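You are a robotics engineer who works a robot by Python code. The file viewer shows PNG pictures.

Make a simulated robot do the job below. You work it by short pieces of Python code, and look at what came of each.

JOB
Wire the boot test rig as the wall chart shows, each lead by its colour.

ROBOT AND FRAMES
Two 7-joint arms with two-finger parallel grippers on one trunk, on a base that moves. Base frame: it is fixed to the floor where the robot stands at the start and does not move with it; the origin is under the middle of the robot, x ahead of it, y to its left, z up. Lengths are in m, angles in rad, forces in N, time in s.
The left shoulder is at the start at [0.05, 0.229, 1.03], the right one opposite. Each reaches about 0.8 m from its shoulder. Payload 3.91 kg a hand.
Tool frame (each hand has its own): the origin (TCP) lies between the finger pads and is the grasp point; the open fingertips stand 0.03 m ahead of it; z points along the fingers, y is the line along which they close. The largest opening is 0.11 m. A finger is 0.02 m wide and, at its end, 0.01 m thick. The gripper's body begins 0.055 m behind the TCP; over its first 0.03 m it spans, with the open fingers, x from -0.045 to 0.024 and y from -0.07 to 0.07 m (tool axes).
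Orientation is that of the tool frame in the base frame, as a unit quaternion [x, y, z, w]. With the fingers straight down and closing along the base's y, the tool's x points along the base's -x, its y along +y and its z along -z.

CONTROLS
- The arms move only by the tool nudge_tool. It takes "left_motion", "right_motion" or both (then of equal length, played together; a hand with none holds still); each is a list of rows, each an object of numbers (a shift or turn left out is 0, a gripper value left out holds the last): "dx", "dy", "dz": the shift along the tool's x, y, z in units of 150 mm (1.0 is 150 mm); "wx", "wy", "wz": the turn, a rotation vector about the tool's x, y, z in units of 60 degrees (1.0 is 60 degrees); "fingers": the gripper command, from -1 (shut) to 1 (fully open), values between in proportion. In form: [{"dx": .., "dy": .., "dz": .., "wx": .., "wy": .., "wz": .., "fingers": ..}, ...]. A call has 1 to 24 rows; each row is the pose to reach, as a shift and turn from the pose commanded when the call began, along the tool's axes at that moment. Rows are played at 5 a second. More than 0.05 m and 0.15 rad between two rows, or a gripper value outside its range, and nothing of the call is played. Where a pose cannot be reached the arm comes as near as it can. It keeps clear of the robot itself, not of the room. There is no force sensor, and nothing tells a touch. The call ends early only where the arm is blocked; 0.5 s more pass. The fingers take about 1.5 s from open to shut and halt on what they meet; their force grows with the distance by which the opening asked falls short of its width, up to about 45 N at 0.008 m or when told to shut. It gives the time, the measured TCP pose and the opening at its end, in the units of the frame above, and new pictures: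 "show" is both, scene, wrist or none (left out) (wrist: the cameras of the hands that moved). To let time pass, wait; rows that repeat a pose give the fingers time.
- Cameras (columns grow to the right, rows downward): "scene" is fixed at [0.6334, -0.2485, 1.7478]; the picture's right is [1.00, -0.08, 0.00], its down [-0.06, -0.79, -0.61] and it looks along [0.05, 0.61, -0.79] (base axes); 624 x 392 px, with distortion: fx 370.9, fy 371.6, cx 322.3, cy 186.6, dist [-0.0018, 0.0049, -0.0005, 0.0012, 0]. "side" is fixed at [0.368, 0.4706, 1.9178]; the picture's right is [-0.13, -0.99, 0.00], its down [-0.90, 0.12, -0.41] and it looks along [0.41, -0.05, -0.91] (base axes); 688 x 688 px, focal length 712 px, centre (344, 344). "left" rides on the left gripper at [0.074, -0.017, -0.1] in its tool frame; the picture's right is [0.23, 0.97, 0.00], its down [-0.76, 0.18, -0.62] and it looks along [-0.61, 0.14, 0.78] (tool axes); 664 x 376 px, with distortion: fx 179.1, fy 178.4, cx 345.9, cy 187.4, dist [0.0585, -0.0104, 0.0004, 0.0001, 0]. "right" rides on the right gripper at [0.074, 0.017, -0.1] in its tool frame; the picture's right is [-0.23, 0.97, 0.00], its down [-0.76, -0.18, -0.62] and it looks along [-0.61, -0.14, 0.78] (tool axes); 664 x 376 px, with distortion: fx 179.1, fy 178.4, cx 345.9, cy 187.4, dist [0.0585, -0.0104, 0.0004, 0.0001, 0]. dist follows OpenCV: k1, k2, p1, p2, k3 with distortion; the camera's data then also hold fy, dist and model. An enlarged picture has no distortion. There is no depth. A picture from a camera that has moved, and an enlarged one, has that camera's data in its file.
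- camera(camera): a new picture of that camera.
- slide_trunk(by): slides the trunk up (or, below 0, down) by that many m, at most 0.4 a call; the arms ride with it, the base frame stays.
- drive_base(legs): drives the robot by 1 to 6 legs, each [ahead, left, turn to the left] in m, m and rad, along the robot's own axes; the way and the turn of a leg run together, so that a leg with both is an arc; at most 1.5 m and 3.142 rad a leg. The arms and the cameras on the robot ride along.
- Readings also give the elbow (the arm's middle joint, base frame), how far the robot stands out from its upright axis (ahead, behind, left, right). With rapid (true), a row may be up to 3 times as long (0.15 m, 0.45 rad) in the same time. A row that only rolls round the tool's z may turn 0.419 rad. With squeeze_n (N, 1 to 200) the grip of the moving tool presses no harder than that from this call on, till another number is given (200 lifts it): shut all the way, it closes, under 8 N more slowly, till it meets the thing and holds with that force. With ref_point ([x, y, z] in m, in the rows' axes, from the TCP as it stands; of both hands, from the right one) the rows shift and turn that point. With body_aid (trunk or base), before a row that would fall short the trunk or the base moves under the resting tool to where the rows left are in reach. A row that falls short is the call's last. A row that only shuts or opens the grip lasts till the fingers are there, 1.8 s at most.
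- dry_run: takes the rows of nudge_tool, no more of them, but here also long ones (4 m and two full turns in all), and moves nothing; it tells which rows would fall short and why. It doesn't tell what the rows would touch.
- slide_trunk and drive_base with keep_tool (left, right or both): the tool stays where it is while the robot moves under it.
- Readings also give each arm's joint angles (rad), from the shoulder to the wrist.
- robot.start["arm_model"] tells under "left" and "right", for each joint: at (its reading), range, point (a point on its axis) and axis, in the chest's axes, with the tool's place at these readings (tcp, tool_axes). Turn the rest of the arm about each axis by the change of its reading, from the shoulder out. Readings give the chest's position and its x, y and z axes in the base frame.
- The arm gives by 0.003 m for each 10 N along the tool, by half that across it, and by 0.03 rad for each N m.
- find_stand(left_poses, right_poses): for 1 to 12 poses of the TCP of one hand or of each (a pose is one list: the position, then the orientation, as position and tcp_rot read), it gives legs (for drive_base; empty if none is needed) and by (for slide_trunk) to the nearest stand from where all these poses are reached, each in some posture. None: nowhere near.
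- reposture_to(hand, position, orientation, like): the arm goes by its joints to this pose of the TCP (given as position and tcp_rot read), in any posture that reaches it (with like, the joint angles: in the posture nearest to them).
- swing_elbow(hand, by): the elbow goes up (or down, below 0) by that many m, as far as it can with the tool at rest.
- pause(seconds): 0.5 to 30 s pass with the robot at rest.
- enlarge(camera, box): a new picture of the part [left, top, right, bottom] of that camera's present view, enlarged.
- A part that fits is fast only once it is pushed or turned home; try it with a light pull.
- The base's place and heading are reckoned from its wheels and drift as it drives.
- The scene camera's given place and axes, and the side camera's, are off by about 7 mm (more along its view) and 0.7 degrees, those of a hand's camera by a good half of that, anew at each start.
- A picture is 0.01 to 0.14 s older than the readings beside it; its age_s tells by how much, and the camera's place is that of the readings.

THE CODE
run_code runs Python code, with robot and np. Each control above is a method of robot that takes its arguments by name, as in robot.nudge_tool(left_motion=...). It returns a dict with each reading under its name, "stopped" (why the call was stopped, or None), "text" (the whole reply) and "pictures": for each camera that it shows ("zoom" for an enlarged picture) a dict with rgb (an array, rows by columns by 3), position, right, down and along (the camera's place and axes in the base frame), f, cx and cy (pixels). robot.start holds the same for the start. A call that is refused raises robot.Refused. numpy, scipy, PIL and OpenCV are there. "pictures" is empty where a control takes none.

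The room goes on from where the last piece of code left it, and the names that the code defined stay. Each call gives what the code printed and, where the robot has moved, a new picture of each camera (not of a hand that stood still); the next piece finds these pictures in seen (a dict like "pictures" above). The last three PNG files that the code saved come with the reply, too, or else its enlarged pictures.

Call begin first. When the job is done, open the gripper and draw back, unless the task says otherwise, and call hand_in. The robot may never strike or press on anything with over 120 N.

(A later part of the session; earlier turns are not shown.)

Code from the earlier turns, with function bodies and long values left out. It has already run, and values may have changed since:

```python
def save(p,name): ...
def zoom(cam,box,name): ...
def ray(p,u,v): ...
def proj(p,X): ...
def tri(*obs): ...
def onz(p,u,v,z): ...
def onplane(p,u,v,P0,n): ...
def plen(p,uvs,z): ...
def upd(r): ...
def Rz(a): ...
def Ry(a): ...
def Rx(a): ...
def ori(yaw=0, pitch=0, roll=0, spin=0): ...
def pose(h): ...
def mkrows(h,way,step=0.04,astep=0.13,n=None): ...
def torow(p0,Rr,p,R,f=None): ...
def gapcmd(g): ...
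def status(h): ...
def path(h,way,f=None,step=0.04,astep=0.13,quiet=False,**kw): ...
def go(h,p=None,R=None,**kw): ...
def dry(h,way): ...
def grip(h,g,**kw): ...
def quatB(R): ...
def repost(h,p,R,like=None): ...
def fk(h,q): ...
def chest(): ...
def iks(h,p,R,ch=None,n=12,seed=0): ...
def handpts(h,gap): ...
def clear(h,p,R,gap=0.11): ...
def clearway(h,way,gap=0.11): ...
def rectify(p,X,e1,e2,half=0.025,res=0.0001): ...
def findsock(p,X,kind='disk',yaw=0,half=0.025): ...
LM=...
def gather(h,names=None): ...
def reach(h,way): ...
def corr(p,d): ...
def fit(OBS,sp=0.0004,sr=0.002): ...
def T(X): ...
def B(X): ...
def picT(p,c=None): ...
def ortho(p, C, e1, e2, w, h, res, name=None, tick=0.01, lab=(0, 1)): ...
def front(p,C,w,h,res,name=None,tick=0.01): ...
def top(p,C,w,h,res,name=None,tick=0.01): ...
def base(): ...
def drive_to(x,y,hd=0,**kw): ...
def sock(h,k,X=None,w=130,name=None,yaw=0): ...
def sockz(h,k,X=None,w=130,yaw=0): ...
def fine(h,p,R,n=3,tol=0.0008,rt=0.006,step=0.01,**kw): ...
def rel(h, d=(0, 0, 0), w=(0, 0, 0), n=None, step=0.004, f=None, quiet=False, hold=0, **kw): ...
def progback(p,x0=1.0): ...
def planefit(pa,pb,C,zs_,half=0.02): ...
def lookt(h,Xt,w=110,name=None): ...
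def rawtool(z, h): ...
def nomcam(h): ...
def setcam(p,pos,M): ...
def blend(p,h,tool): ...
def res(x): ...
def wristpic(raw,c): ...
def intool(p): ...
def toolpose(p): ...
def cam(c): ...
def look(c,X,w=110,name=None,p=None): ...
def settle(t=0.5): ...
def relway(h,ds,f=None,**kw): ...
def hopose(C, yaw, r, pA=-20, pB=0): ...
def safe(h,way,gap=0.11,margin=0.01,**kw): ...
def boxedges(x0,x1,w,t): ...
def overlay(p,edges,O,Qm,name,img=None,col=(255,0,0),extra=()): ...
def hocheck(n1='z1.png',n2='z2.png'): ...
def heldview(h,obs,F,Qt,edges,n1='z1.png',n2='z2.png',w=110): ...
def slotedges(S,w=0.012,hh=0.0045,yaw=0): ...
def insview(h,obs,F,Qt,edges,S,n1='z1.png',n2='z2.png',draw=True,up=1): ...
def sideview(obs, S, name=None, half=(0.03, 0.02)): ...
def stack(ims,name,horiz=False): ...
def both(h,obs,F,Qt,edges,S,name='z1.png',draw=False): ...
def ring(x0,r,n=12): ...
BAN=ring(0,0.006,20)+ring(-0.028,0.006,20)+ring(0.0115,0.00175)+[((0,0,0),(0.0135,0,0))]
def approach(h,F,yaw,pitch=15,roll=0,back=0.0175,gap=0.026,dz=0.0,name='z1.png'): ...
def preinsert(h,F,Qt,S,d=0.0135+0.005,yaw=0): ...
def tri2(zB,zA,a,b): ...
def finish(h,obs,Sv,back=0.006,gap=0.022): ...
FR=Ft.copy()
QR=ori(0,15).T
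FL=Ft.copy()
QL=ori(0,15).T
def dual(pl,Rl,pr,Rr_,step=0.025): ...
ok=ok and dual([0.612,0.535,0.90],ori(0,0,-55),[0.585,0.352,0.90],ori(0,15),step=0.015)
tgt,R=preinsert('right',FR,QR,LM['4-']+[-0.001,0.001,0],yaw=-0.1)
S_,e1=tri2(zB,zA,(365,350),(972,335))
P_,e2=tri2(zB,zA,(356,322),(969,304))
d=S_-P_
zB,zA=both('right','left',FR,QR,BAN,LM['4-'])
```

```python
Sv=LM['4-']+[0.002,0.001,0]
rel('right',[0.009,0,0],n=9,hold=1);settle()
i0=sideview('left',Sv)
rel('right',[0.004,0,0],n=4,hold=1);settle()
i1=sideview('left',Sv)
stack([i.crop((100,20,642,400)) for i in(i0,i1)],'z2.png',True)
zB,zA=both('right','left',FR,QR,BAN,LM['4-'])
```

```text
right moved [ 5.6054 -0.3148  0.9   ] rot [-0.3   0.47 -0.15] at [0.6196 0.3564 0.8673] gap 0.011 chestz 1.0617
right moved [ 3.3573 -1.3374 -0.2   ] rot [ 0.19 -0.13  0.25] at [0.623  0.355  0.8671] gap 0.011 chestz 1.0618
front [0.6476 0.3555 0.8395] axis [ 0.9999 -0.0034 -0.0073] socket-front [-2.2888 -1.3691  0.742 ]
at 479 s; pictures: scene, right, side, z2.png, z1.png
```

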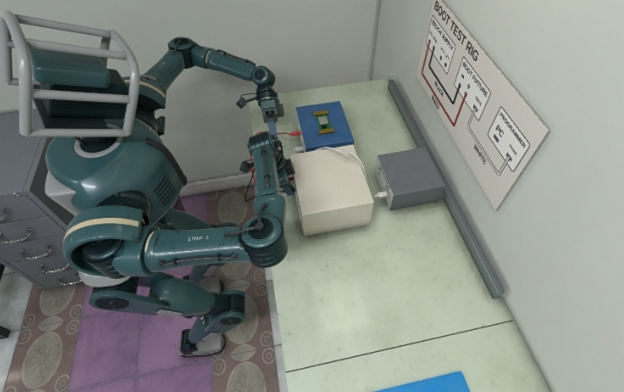

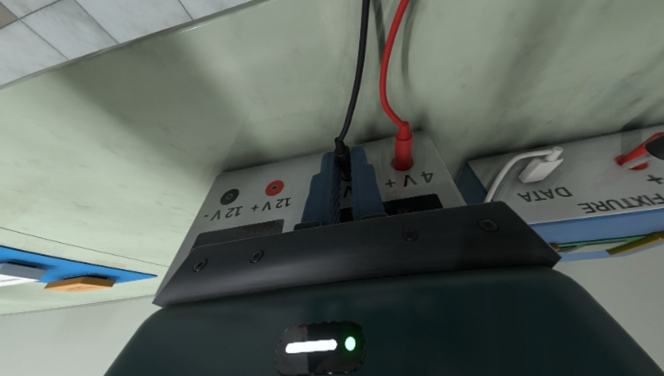

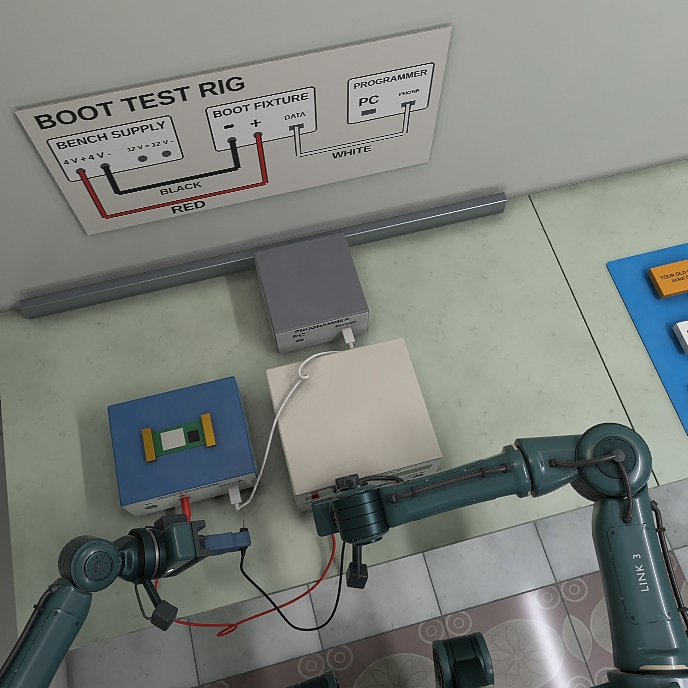

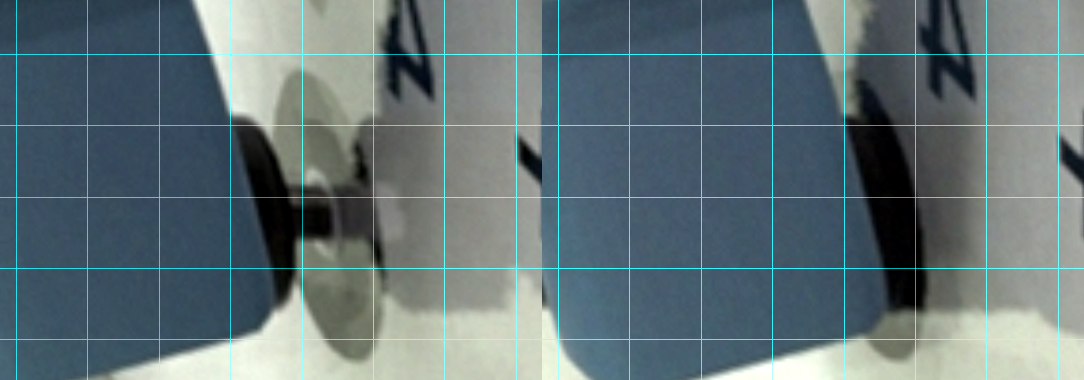

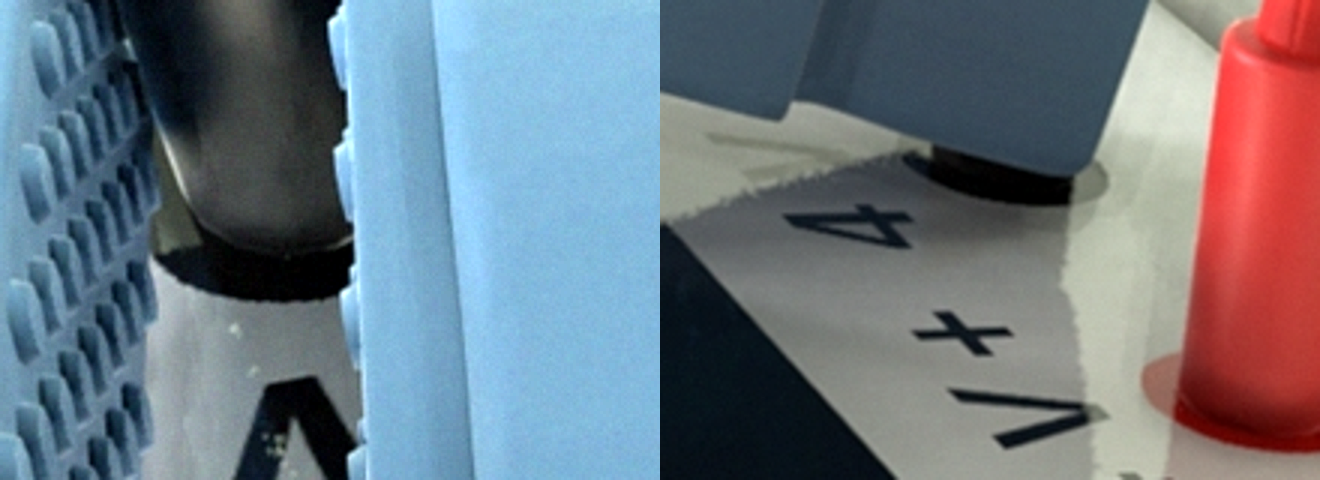

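```python
finish('right','left',Sv,back=0.0068)
```

```text
right moved [ 0.0992 -0.0127  0.1   ] rot [-0.1   0.23 -0.01] at [0.6233 0.3551 0.8672] gap 0.011 chestz 1.0617
right moved [-0.4095 -0.0484 -0.4   ] rot [ 0.21 -0.71 -0.2 ] at [0.6229 0.355  0.8668] gap 0.011 chestz 1.0617
gap 0.0218
right moved [-10.1071   0.589   41.4   ] rot [0. 0. 0.] at [0.6128 0.3557 0.9081] gap 0.0218 chestz 1.0617
at 487 s; pictures: scene, right, side, z2.png
```

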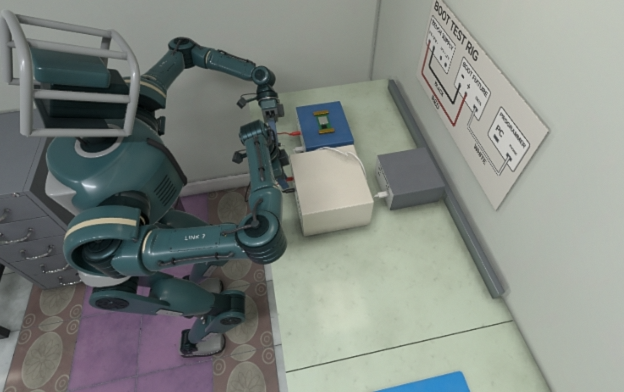

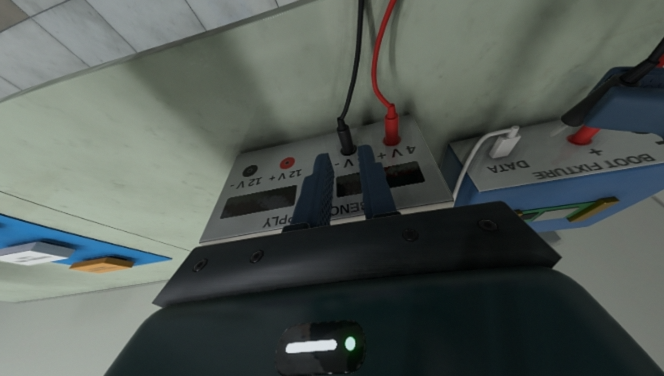

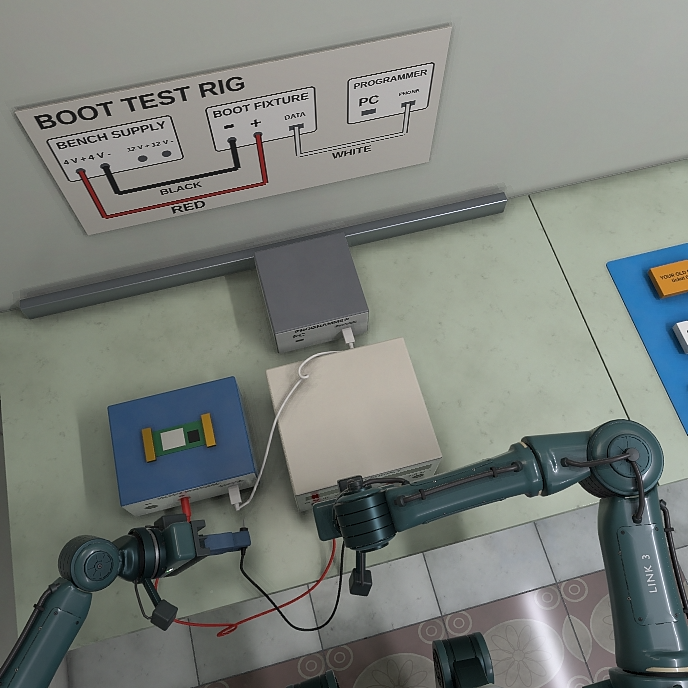

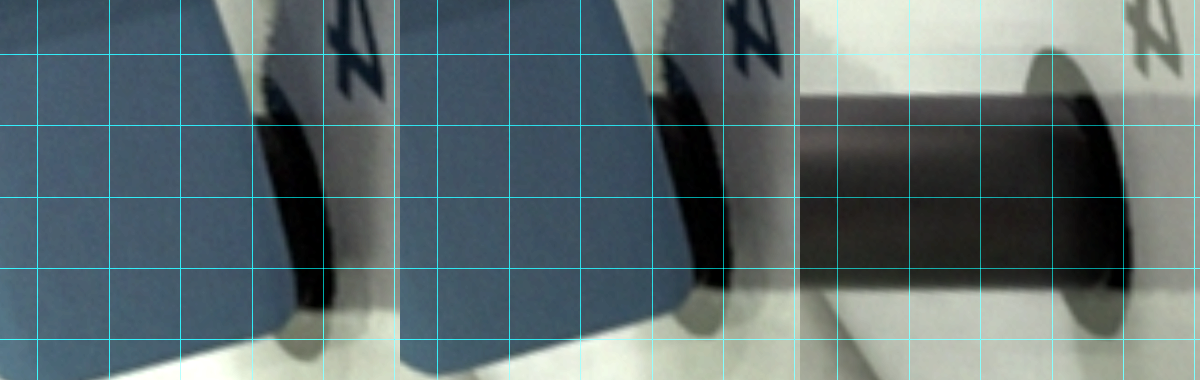

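```python
safe('right',[([0.585,0.34,1.0],ori(0,15))],0.022)
safe('left',[([0.625,0.60,0.93],ori(0,15,-15)),([0.645,0.642,0.89],ori(0,15))],0.012,step=0.015)
safe('right',[([0.56,0.33,1.02],ori(80,5)),([0.56,0.38,0.99],ori(150,0,-25)),([0.578,0.47,0.90],ori(153,0,-50))],0.0,f=-1);settle()
z,s_=sock('right','f-');print(None if s_ is None else onz(z,*s_[0],0.8401)-LM['f-'])
tgt,R=preinsert('left',FL,QL,LM['f-']+[0.001,0.001,0],yaw=-0.3)
print(clear('left',tgt,R,0.012))
go('left',tgt,R,step=0.008);settle()
zB,zA=both('left','right',FL,QL,BAN,LM['f-'],draw=True)
```

```text
right p [0.5849 0.3409 1.0021] z [ 0.261  0.004 -0.965] x [-0.965 -0.003 -0.261] gap 0.0218 q [1.888, 0.286, -1.463, 1.892, 1.658, -1.669, 1.609] elb [0.536 0.04  1.152] chestz 1.0576
left p [0.6461 0.6434 0.8908] z [ 0.26   0.    -0.966] x [-0.966  0.008 -0.26 ] gap 0.0107 q [1.48, 1.197, -1.419, 2.028, 1.377, -1.468, 0.826] elb [0.379 0.848 1.053] chestz 1.0619
right p [0.577  0.4696 0.8997] z [ 0.348  0.679 -0.647] x [ 0.89  -0.457 -0.001] gap 0.0 q [1.33, 0.278, -1.475, 2.049, 0.806, -1.026, -0.792] elb [0.545 0.044 0.987] chestz 1.0594
[-0.0025  0.001   0.0002]
(np.float64(0.0279), 'fix')
left p [0.6594 0.6421 0.8671] z [ 0.256  0.004 -0.967] x [-0.967 -0.003 -0.256] gap 0.0107 q [1.47, 1.164, -1.475, 1.977, 1.344, -1.414, 0.827] elb [0.388 0.843 1.046] chestz 1.0593
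front [0.6854 0.6424 0.8398] axis [ 1.      0.0024 -0.0027] socket-front [18.0571 -0.6862  0.0835]
at 502 s; pictures: scene, right, left, side, z1.png
```

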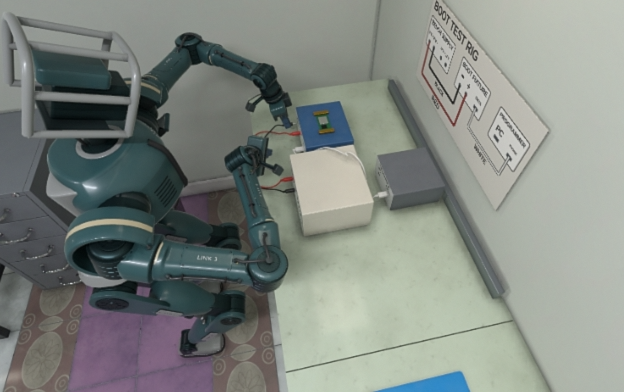

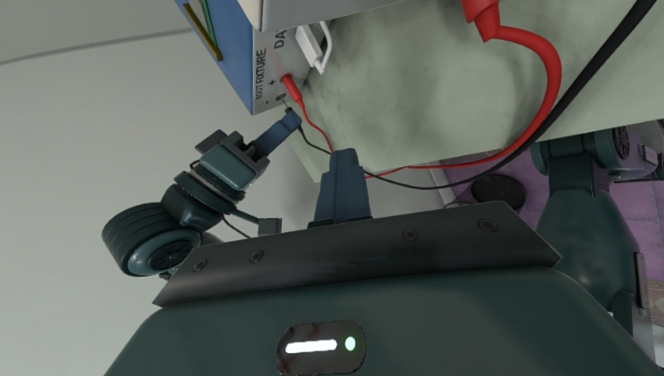

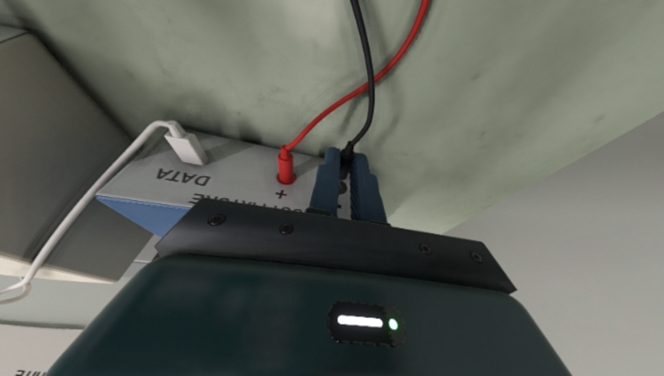

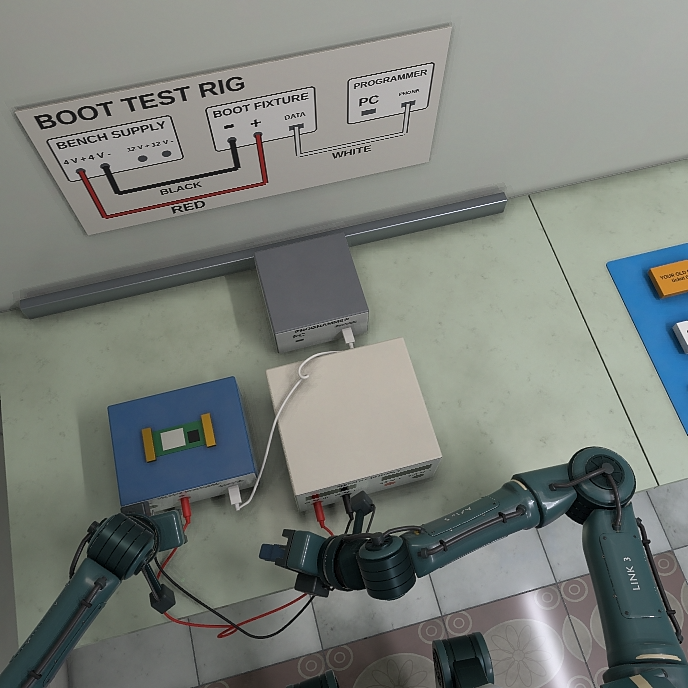

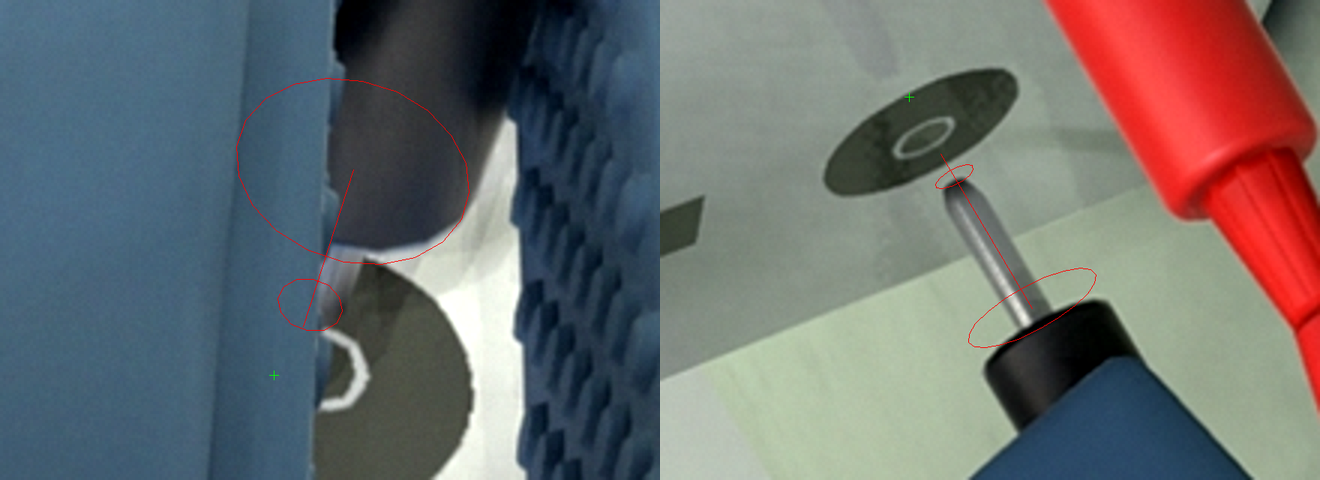

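```python
S_,e1=tri2(zB,zA,(314,369),(924,138));P_,e2=tri2(zB,zA,(312,320),(958,182));d=S_-P_
print(S_,e1,P_,e2,d)
if np.linalg.norm(d)<0.012:
    rel('left',[d[0]-0.002,d[1],d[2]],n=5,hold=1);settle()
    zB,zA=both('left','right',FL,QL,BAN,LM['f-'])
status('left')
```

```text
[0.7011 0.6435 0.8403] [0.0004 0.0004] [0.6968 0.6426 0.8402] [0.0005 0.0005] [0.0043 0.001  0.0001]
left moved [ 0.9944  0.6792 -1.4   ] rot [0. 0. 0.] at [0.6603 0.6429 0.8659] gap 0.0107 chestz 1.0593
front [0.6866 0.6426 0.8395] axis [ 1.      0.0051 -0.0034] socket-front [16.8119 -0.9476  0.3642]
left p [0.6604 0.643  0.8659] z [ 0.256  0.004 -0.967] x [-0.967 -0.003 -0.256] gap 0.0107 q [1.468, 1.164, -1.475, 1.97, 1.344, -1.412, 0.822] elb [0.389 0.842 1.046] chestz 1.0593
at 504 s; pictures: scene, side, z1.png
```

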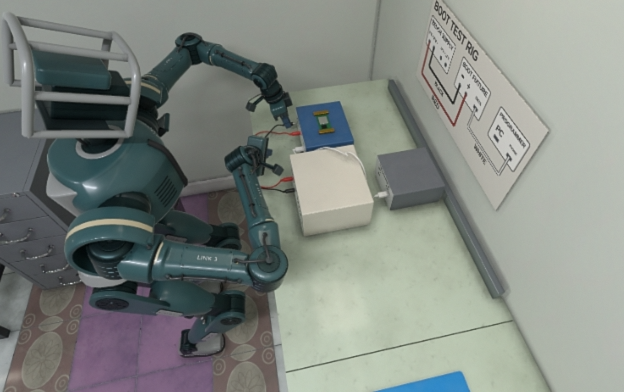

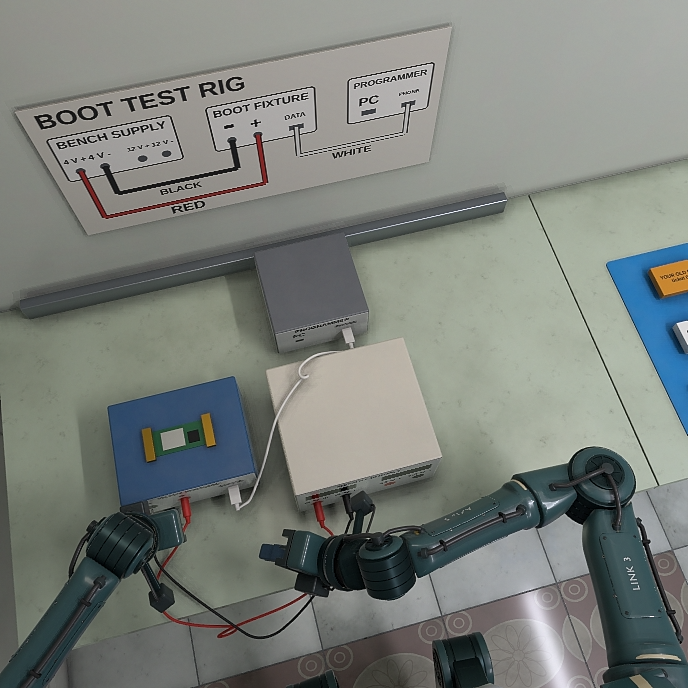

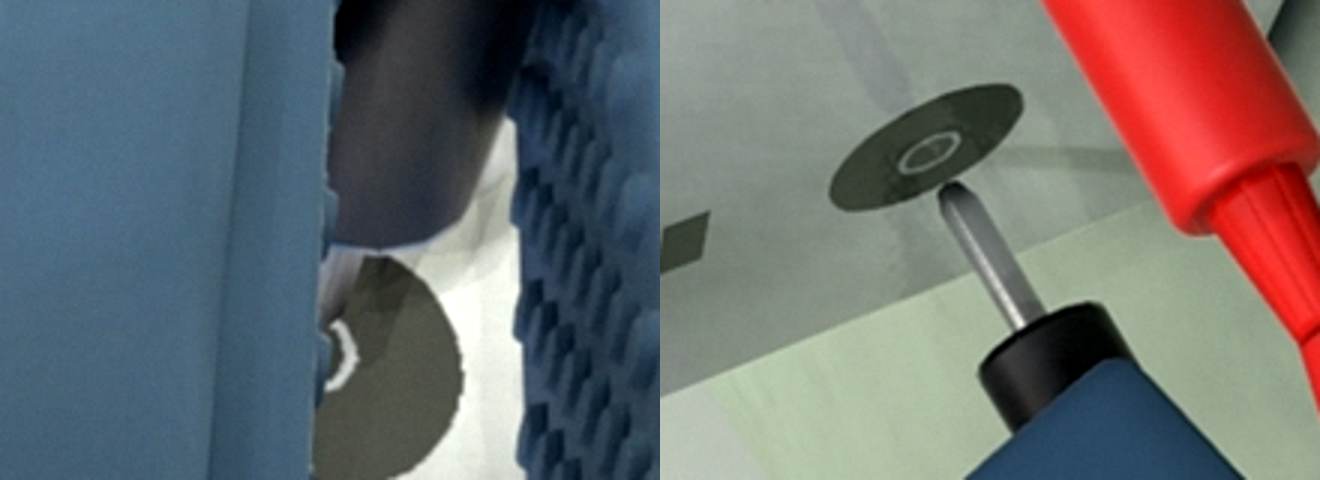

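```python
S_,e1=tri2(zB,zA,(316,356),(929,152));P_,e2=tri2(zB,zA,(314,322),(951,188));d=S_-P_
print(S_,e1,P_,e2,d)
settle()
zB,zA=both('left','right',FL,QL,BAN,LM['f-'],draw=True)
status('left')
```

```text
[0.7012 0.6437 0.8401] [0.0003 0.0003] [0.6978 0.643  0.8404] [0.0004 0.0004] [ 0.0034  0.0008 -0.0003]
front [0.6866 0.6426 0.8396] axis [ 1.      0.0051 -0.0033] socket-front [16.8123 -0.9477  0.3489]
left p [0.6604 0.643  0.8659] z [ 0.256  0.004 -0.967] x [-0.967 -0.003 -0.256] gap 0.0107 q [1.468, 1.164, -1.475, 1.97, 1.344, -1.412, 0.822] elb [0.389 0.842 1.046] chestz 1.0593
at 504 s; pictures: scene, side, z1.png
```

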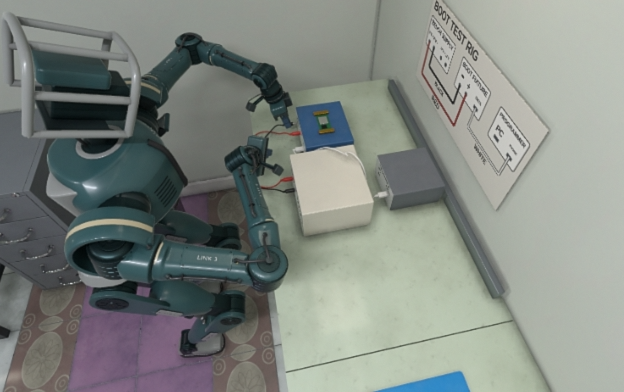

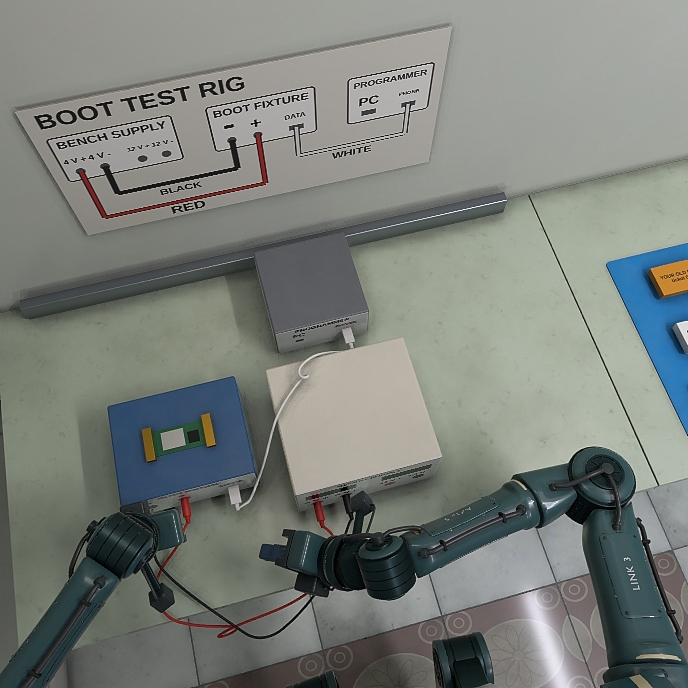

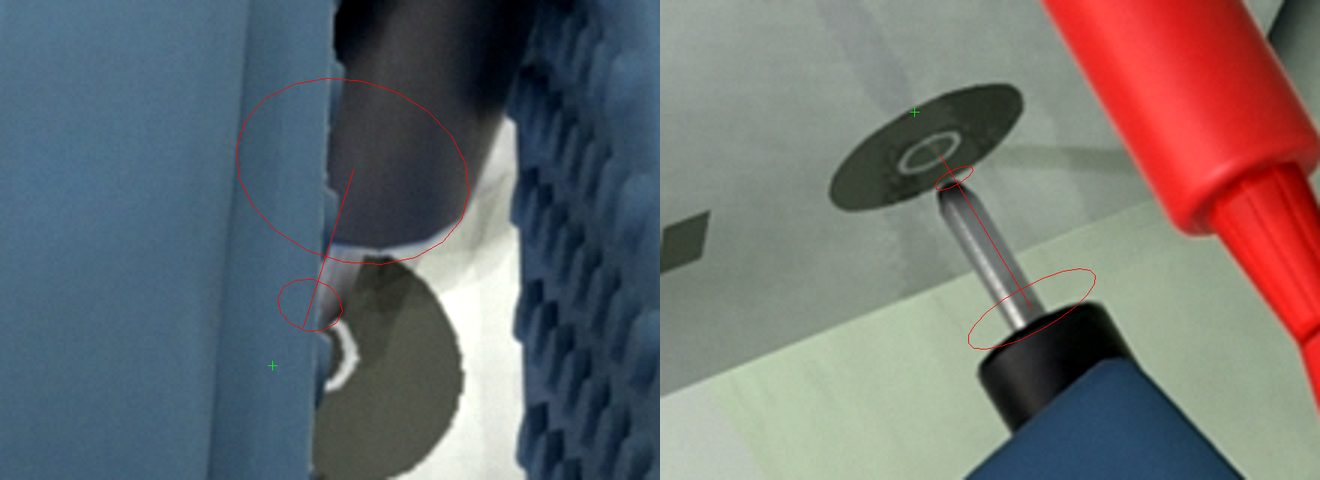

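```python
rel('left',[0.0010,0.0007,0.0],n=3,hold=1);settle()
zB,zA=both('left','right',FL,QL,BAN,LM['f-'])
status('left')
```

```text
left moved [ 3.024  -0.7907  0.3   ] rot [0. 0. 0.] at [0.6634 0.6422 0.8662] gap 0.0107 chestz 1.0593
front [0.6891 0.6434 0.8395] axis [ 0.9999  0.0037 -0.0011] socket-front [14.3074 -1.7553  0.4473]
left p [0.6633 0.6422 0.8662] z [ 0.256  0.004 -0.967] x [-0.967 -0.003 -0.256] gap 0.0107 q [1.468, 1.159, -1.475, 1.962, 1.346, -1.412, 0.817] elb [0.388 0.846 1.047] chestz 1.0593
at 506 s; pictures: scene, side, z1.png
```

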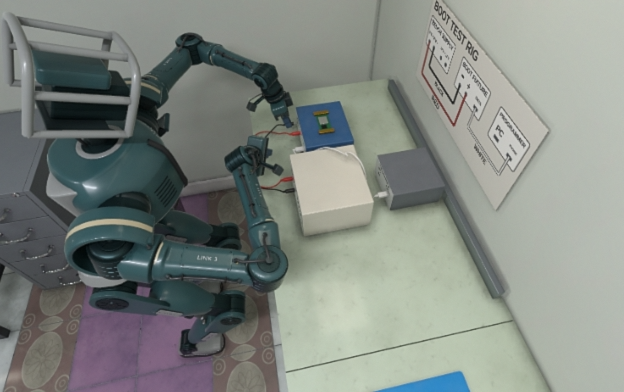

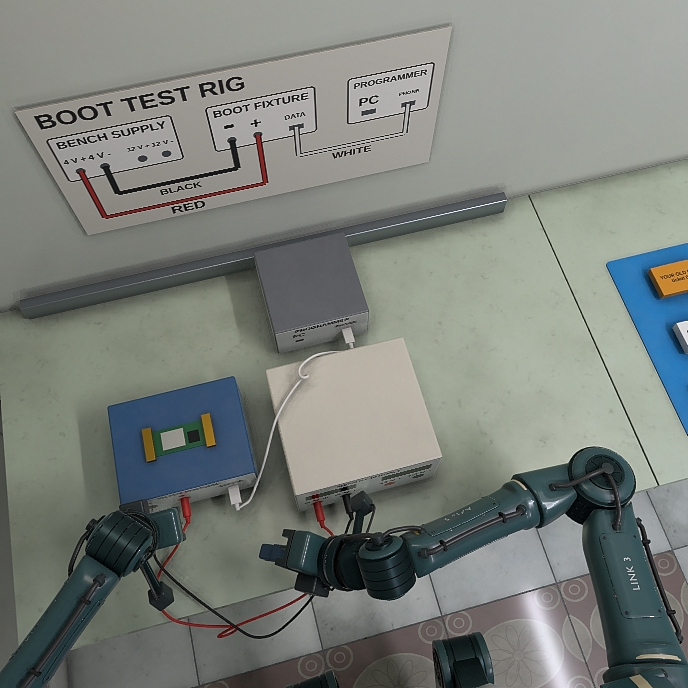

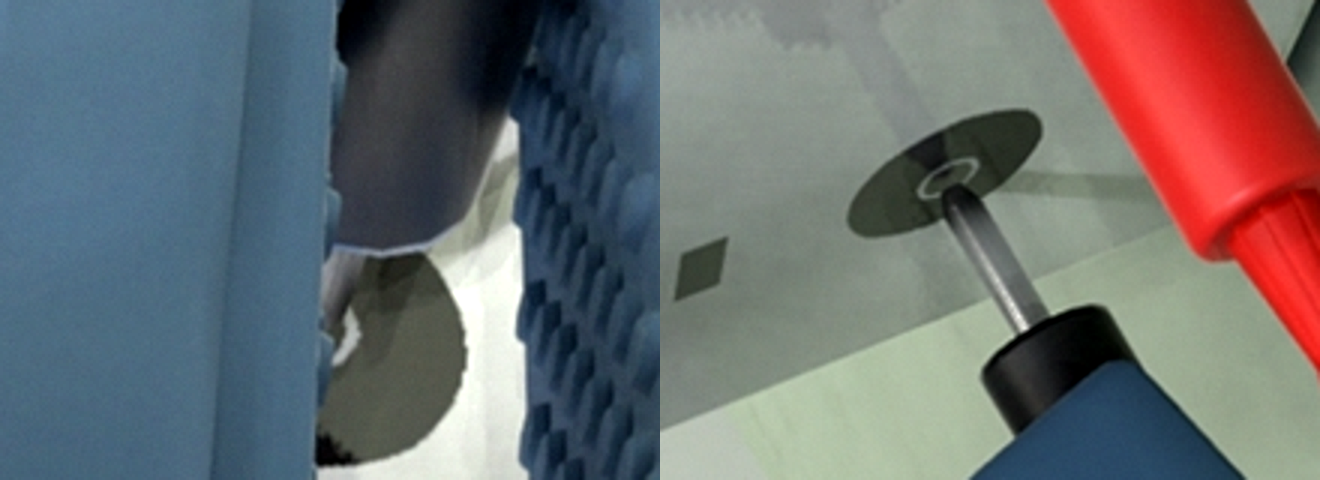

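```python
rel('left',[0.006,0.0002,0.0],n=7,hold=1);settle()
zB,zA=both('left','right',FL,QL,BAN,LM['f-'])
status('left')
```

```text
left moved [4.293  0.4582 0.9   ] rot [-0.2   0.13 -0.14] at [0.6676 0.6427 0.8671] gap 0.0107 chestz 1.0593
front [0.6938 0.6429 0.8404] axis [ 0.9999  0.0008 -0.0056] socket-front [ 9.6328 -1.2098 -0.4803]
left p [0.6677 0.6428 0.8671] z [ 0.254 -0.    -0.967] x [-0.967 -0.002 -0.254] gap 0.0107 q [1.468, 1.148, -1.471, 1.939, 1.349, -1.41, 0.805] elb [0.395 0.841 1.046] chestz 1.0593
at 508 s; pictures: scene, left, side, z1.png
```

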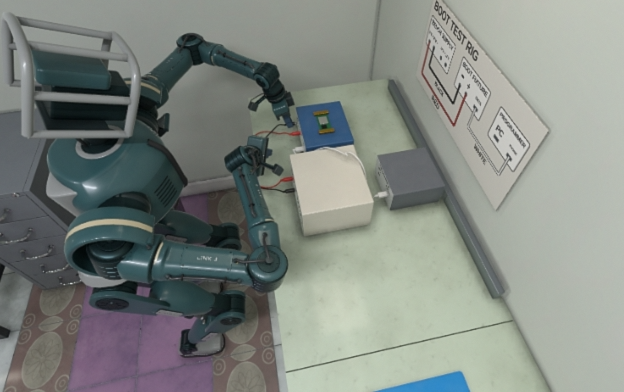

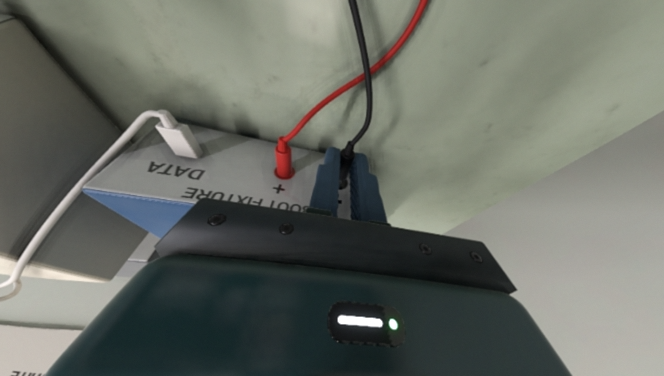

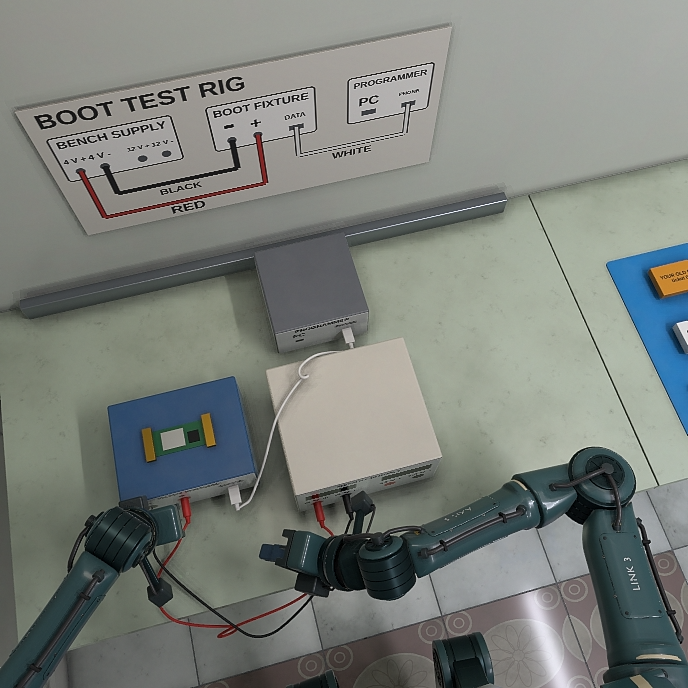

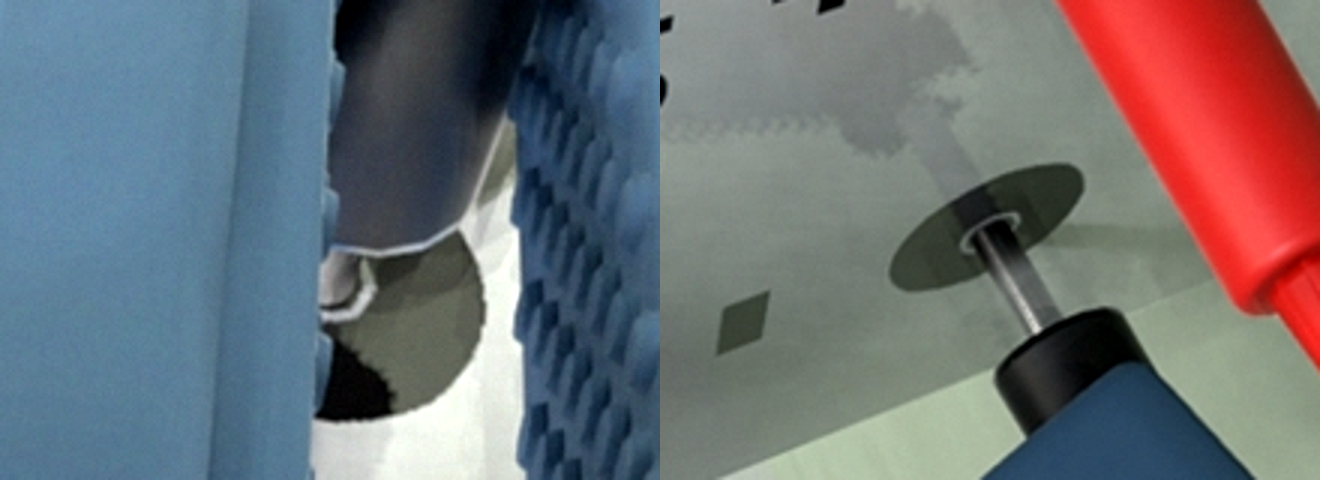

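```python
Sv=LM['f-']+np.array([0,0.002,0])
rel('left',[0.009,0,0],n=9,hold=1);settle()
a=sideview('right',Sv)
rel('left',[0.004,0,0],n=4,hold=1);settle()
b=sideview('right',Sv)
stack([a,b],'z2.png',True)
status('left')
```

```text
left moved [5.8698 0.962  0.5   ] rot [-0.05  0.7  -0.13] at [0.6736 0.6437 0.8676] gap 0.0107 chestz 1.0572
left moved [ 5.7809  0.2676 -0.2   ] rot [-0.03 -0.24  0.12] at [0.6793 0.644  0.8674] gap 0.0107 chestz 1.0572
left p [0.6793 0.644  0.8674] z [ 0.247 -0.002 -0.969] x [-0.969 -0.002 -0.247] gap 0.0107 q [1.466, 1.117, -1.468, 1.888, 1.358, -1.415, 0.78] elb [0.403 0.837 1.045] chestz 1.0572
at 512 s; pictures: scene, left, side, z2.png
```

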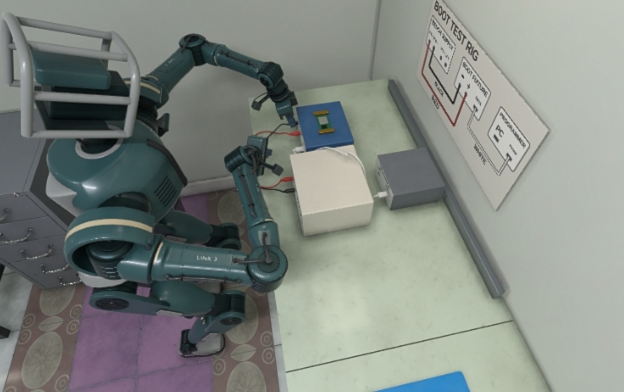

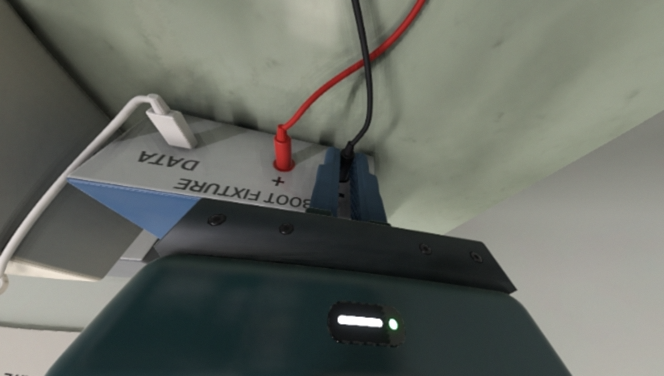

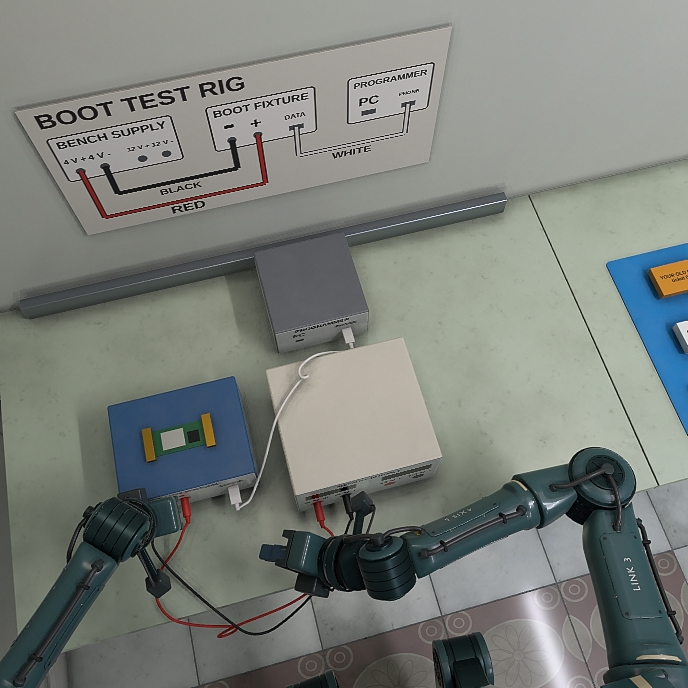

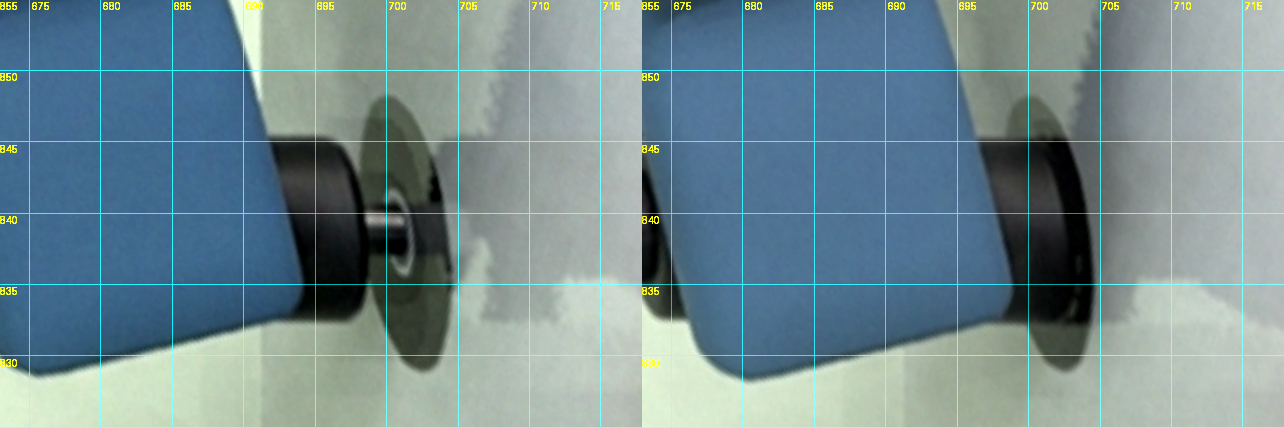

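```python
rel('left',[0.0015,0,0],n=3,hold=1);settle()
finish('left','right',Sv,back=0.0075)
status('left')
```

```text
left moved [0.2111 0.0738 0.1   ] rot [ 0.14  0.23 -0.1 ] at [0.6795 0.6441 0.8675] gap 0.0107 chestz 1.0573
left moved [-0.5824  0.1754 -0.9   ] rot [0.01 0.11 0.  ] at [0.679  0.6442 0.8666] gap 0.0107 chestz 1.0584
left moved [-0.8316 -0.1959  0.7   ] rot [-0.19 -1.04  0.11] at [0.6781 0.6441 0.8673] gap 0.0107 chestz 1.0572
gap 0.022
left moved [-10.9666  -0.6115  42.1   ] rot [ 0.11 -0.01  0.01] at [0.6671 0.6438 0.9087] gap 0.022 chestz 1.059
left p [0.6672 0.6438 0.9087] z [ 0.256 -0.002 -0.967] x [-0.967 -0.002 -0.256] gap 0.022 q [1.527, 1.145, -1.405, 1.936, 1.419, -1.511, 0.787] elb [0.393 0.845 1.054] chestz 1.059
at 522 s; pictures: scene, left, side, z2.png
```

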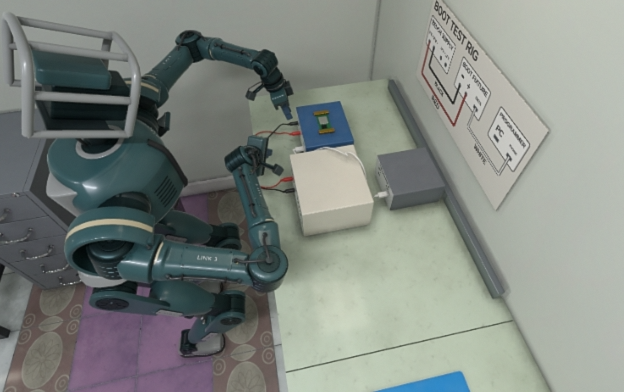

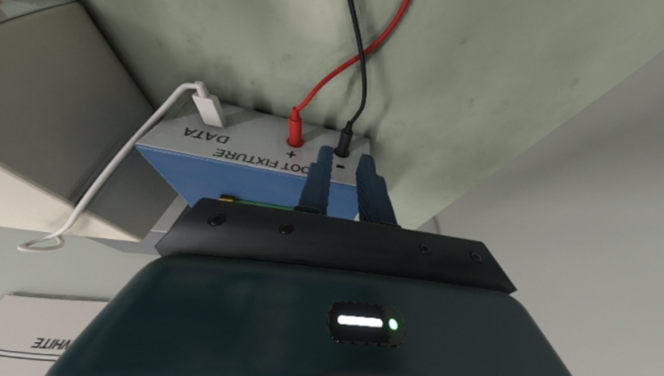

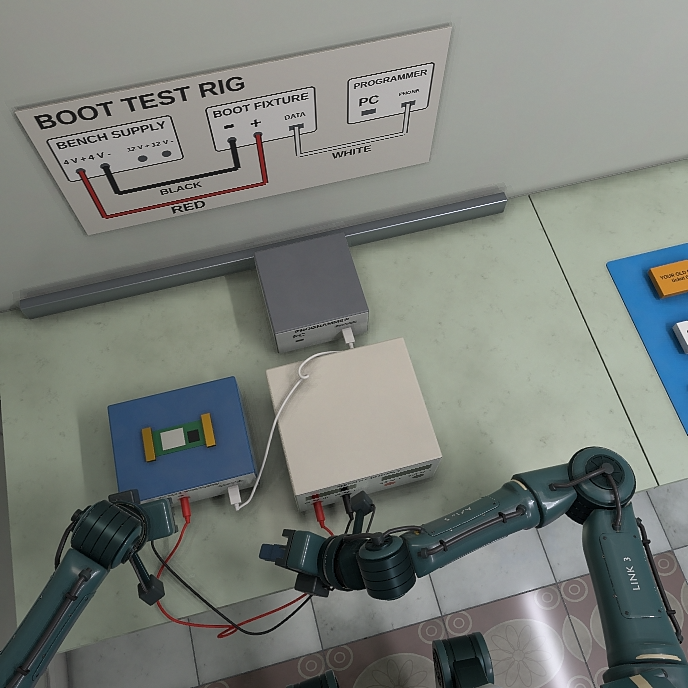

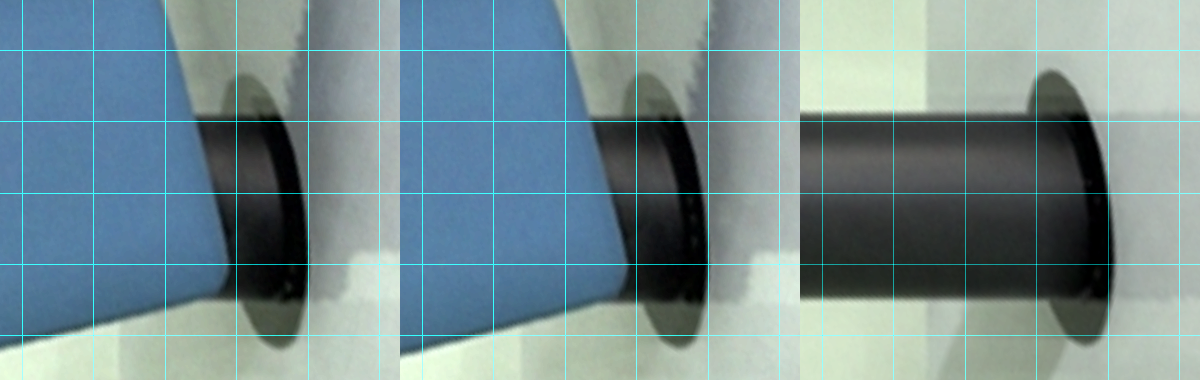

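```python
print(LM)
safe('left',[(np.array([0.645,0.644,0.98]),ori(0,15)),(np.array([0.60,0.66,1.06]),ori(0,15))],0.022)
status('left');status('right')
```

```text
{'f+': array([0.7032, 0.5917, 0.84  ]), 'f-': array([0.7034, 0.6417, 0.8399]), 'data': array([0.7026, 0.5166, 0.84  ]), '4+': array([0.6454, 0.3991, 0.8402]), '4-': array([0.6454, 0.3541, 0.8402]), '12+': array([0.6453, 0.2841, 0.8402]), '12-': array([0.6453, 0.2391, 0.8402]), 'phone': array([0.9157, 0.2821, 0.8401]), 'pc': array([0.914 , 0.3619, 0.8401])}
left p [0.5982 0.6578 1.0609] z [ 0.256 -0.002 -0.967] x [-0.967 -0.002 -0.256] gap 0.022 q [1.787, 1.213, -1.185, 2.009, 1.71, -1.888, 0.817] elb [0.369 0.855 1.098] chestz 1.0636
left p [0.5982 0.6578 1.0609] z [ 0.256 -0.002 -0.967] x [-0.967 -0.002 -0.256] gap 0.022 q [1.787, 1.213, -1.185, 2.009, 1.71, -1.888, 0.817] elb [0.369 0.855 1.098] chestz 1.0636
right p [0.5788 0.4701 0.8986] z [ 0.348  0.678 -0.647] x [ 0.889 -0.458 -0.002] gap 0.0 q [1.318, 0.281, -1.484, 2.047, 0.791, -1.019, -0.791] elb [0.542 0.044 0.988] chestz 1.0636
at 524 s; pictures: scene, left, side
```

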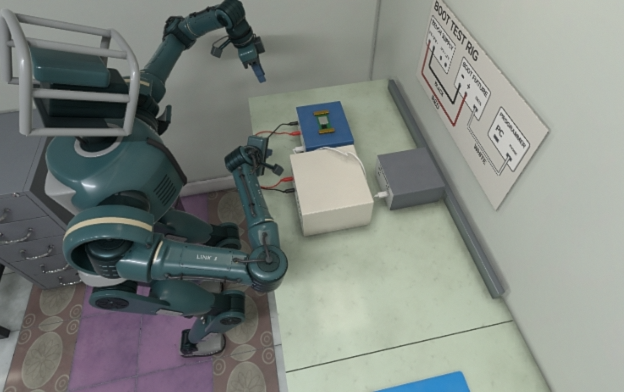

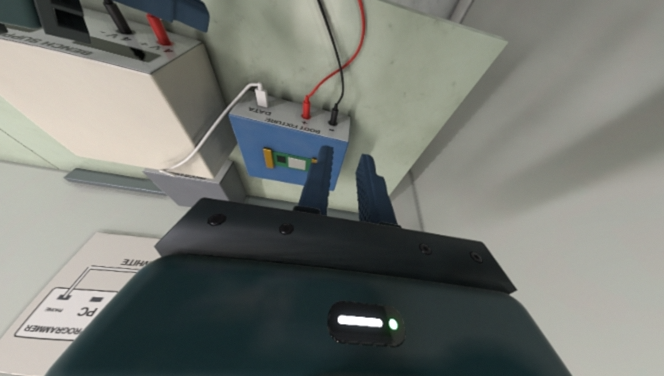

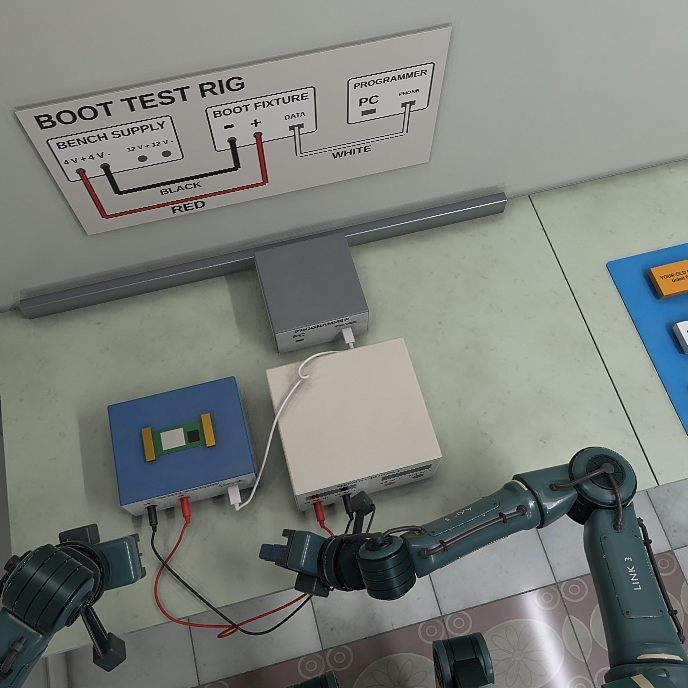

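```python
ims=[]
for k in ('f-','f+','data'):
    try: ims.append(sideview('right',LM[k]+np.array([0,0.002,0])).crop((100,20,560,400)))
    except Exception as ex: print(k,ex)
stack(ims,'z2.png',True)
save(cam('right'),'z3.png')
safe('right',[(np.array([0.565,0.44,0.97]),ori(153,0,-45)),(np.array([0.56,0.36,1.02]),ori(150,0,-25))],0.0)
```

```text
right p [0.5612 0.358  1.0193] z [ 0.206  0.369 -0.906] x [ 0.869 -0.495 -0.004] gap 0.0 q [1.682, 0.417, -1.237, 2.054, 1.593, -1.496, -0.955] elb [0.535 0.001 1.102] chestz 1.0636
at 526 s; pictures: scene, right, side, z2.png, z3.png
```

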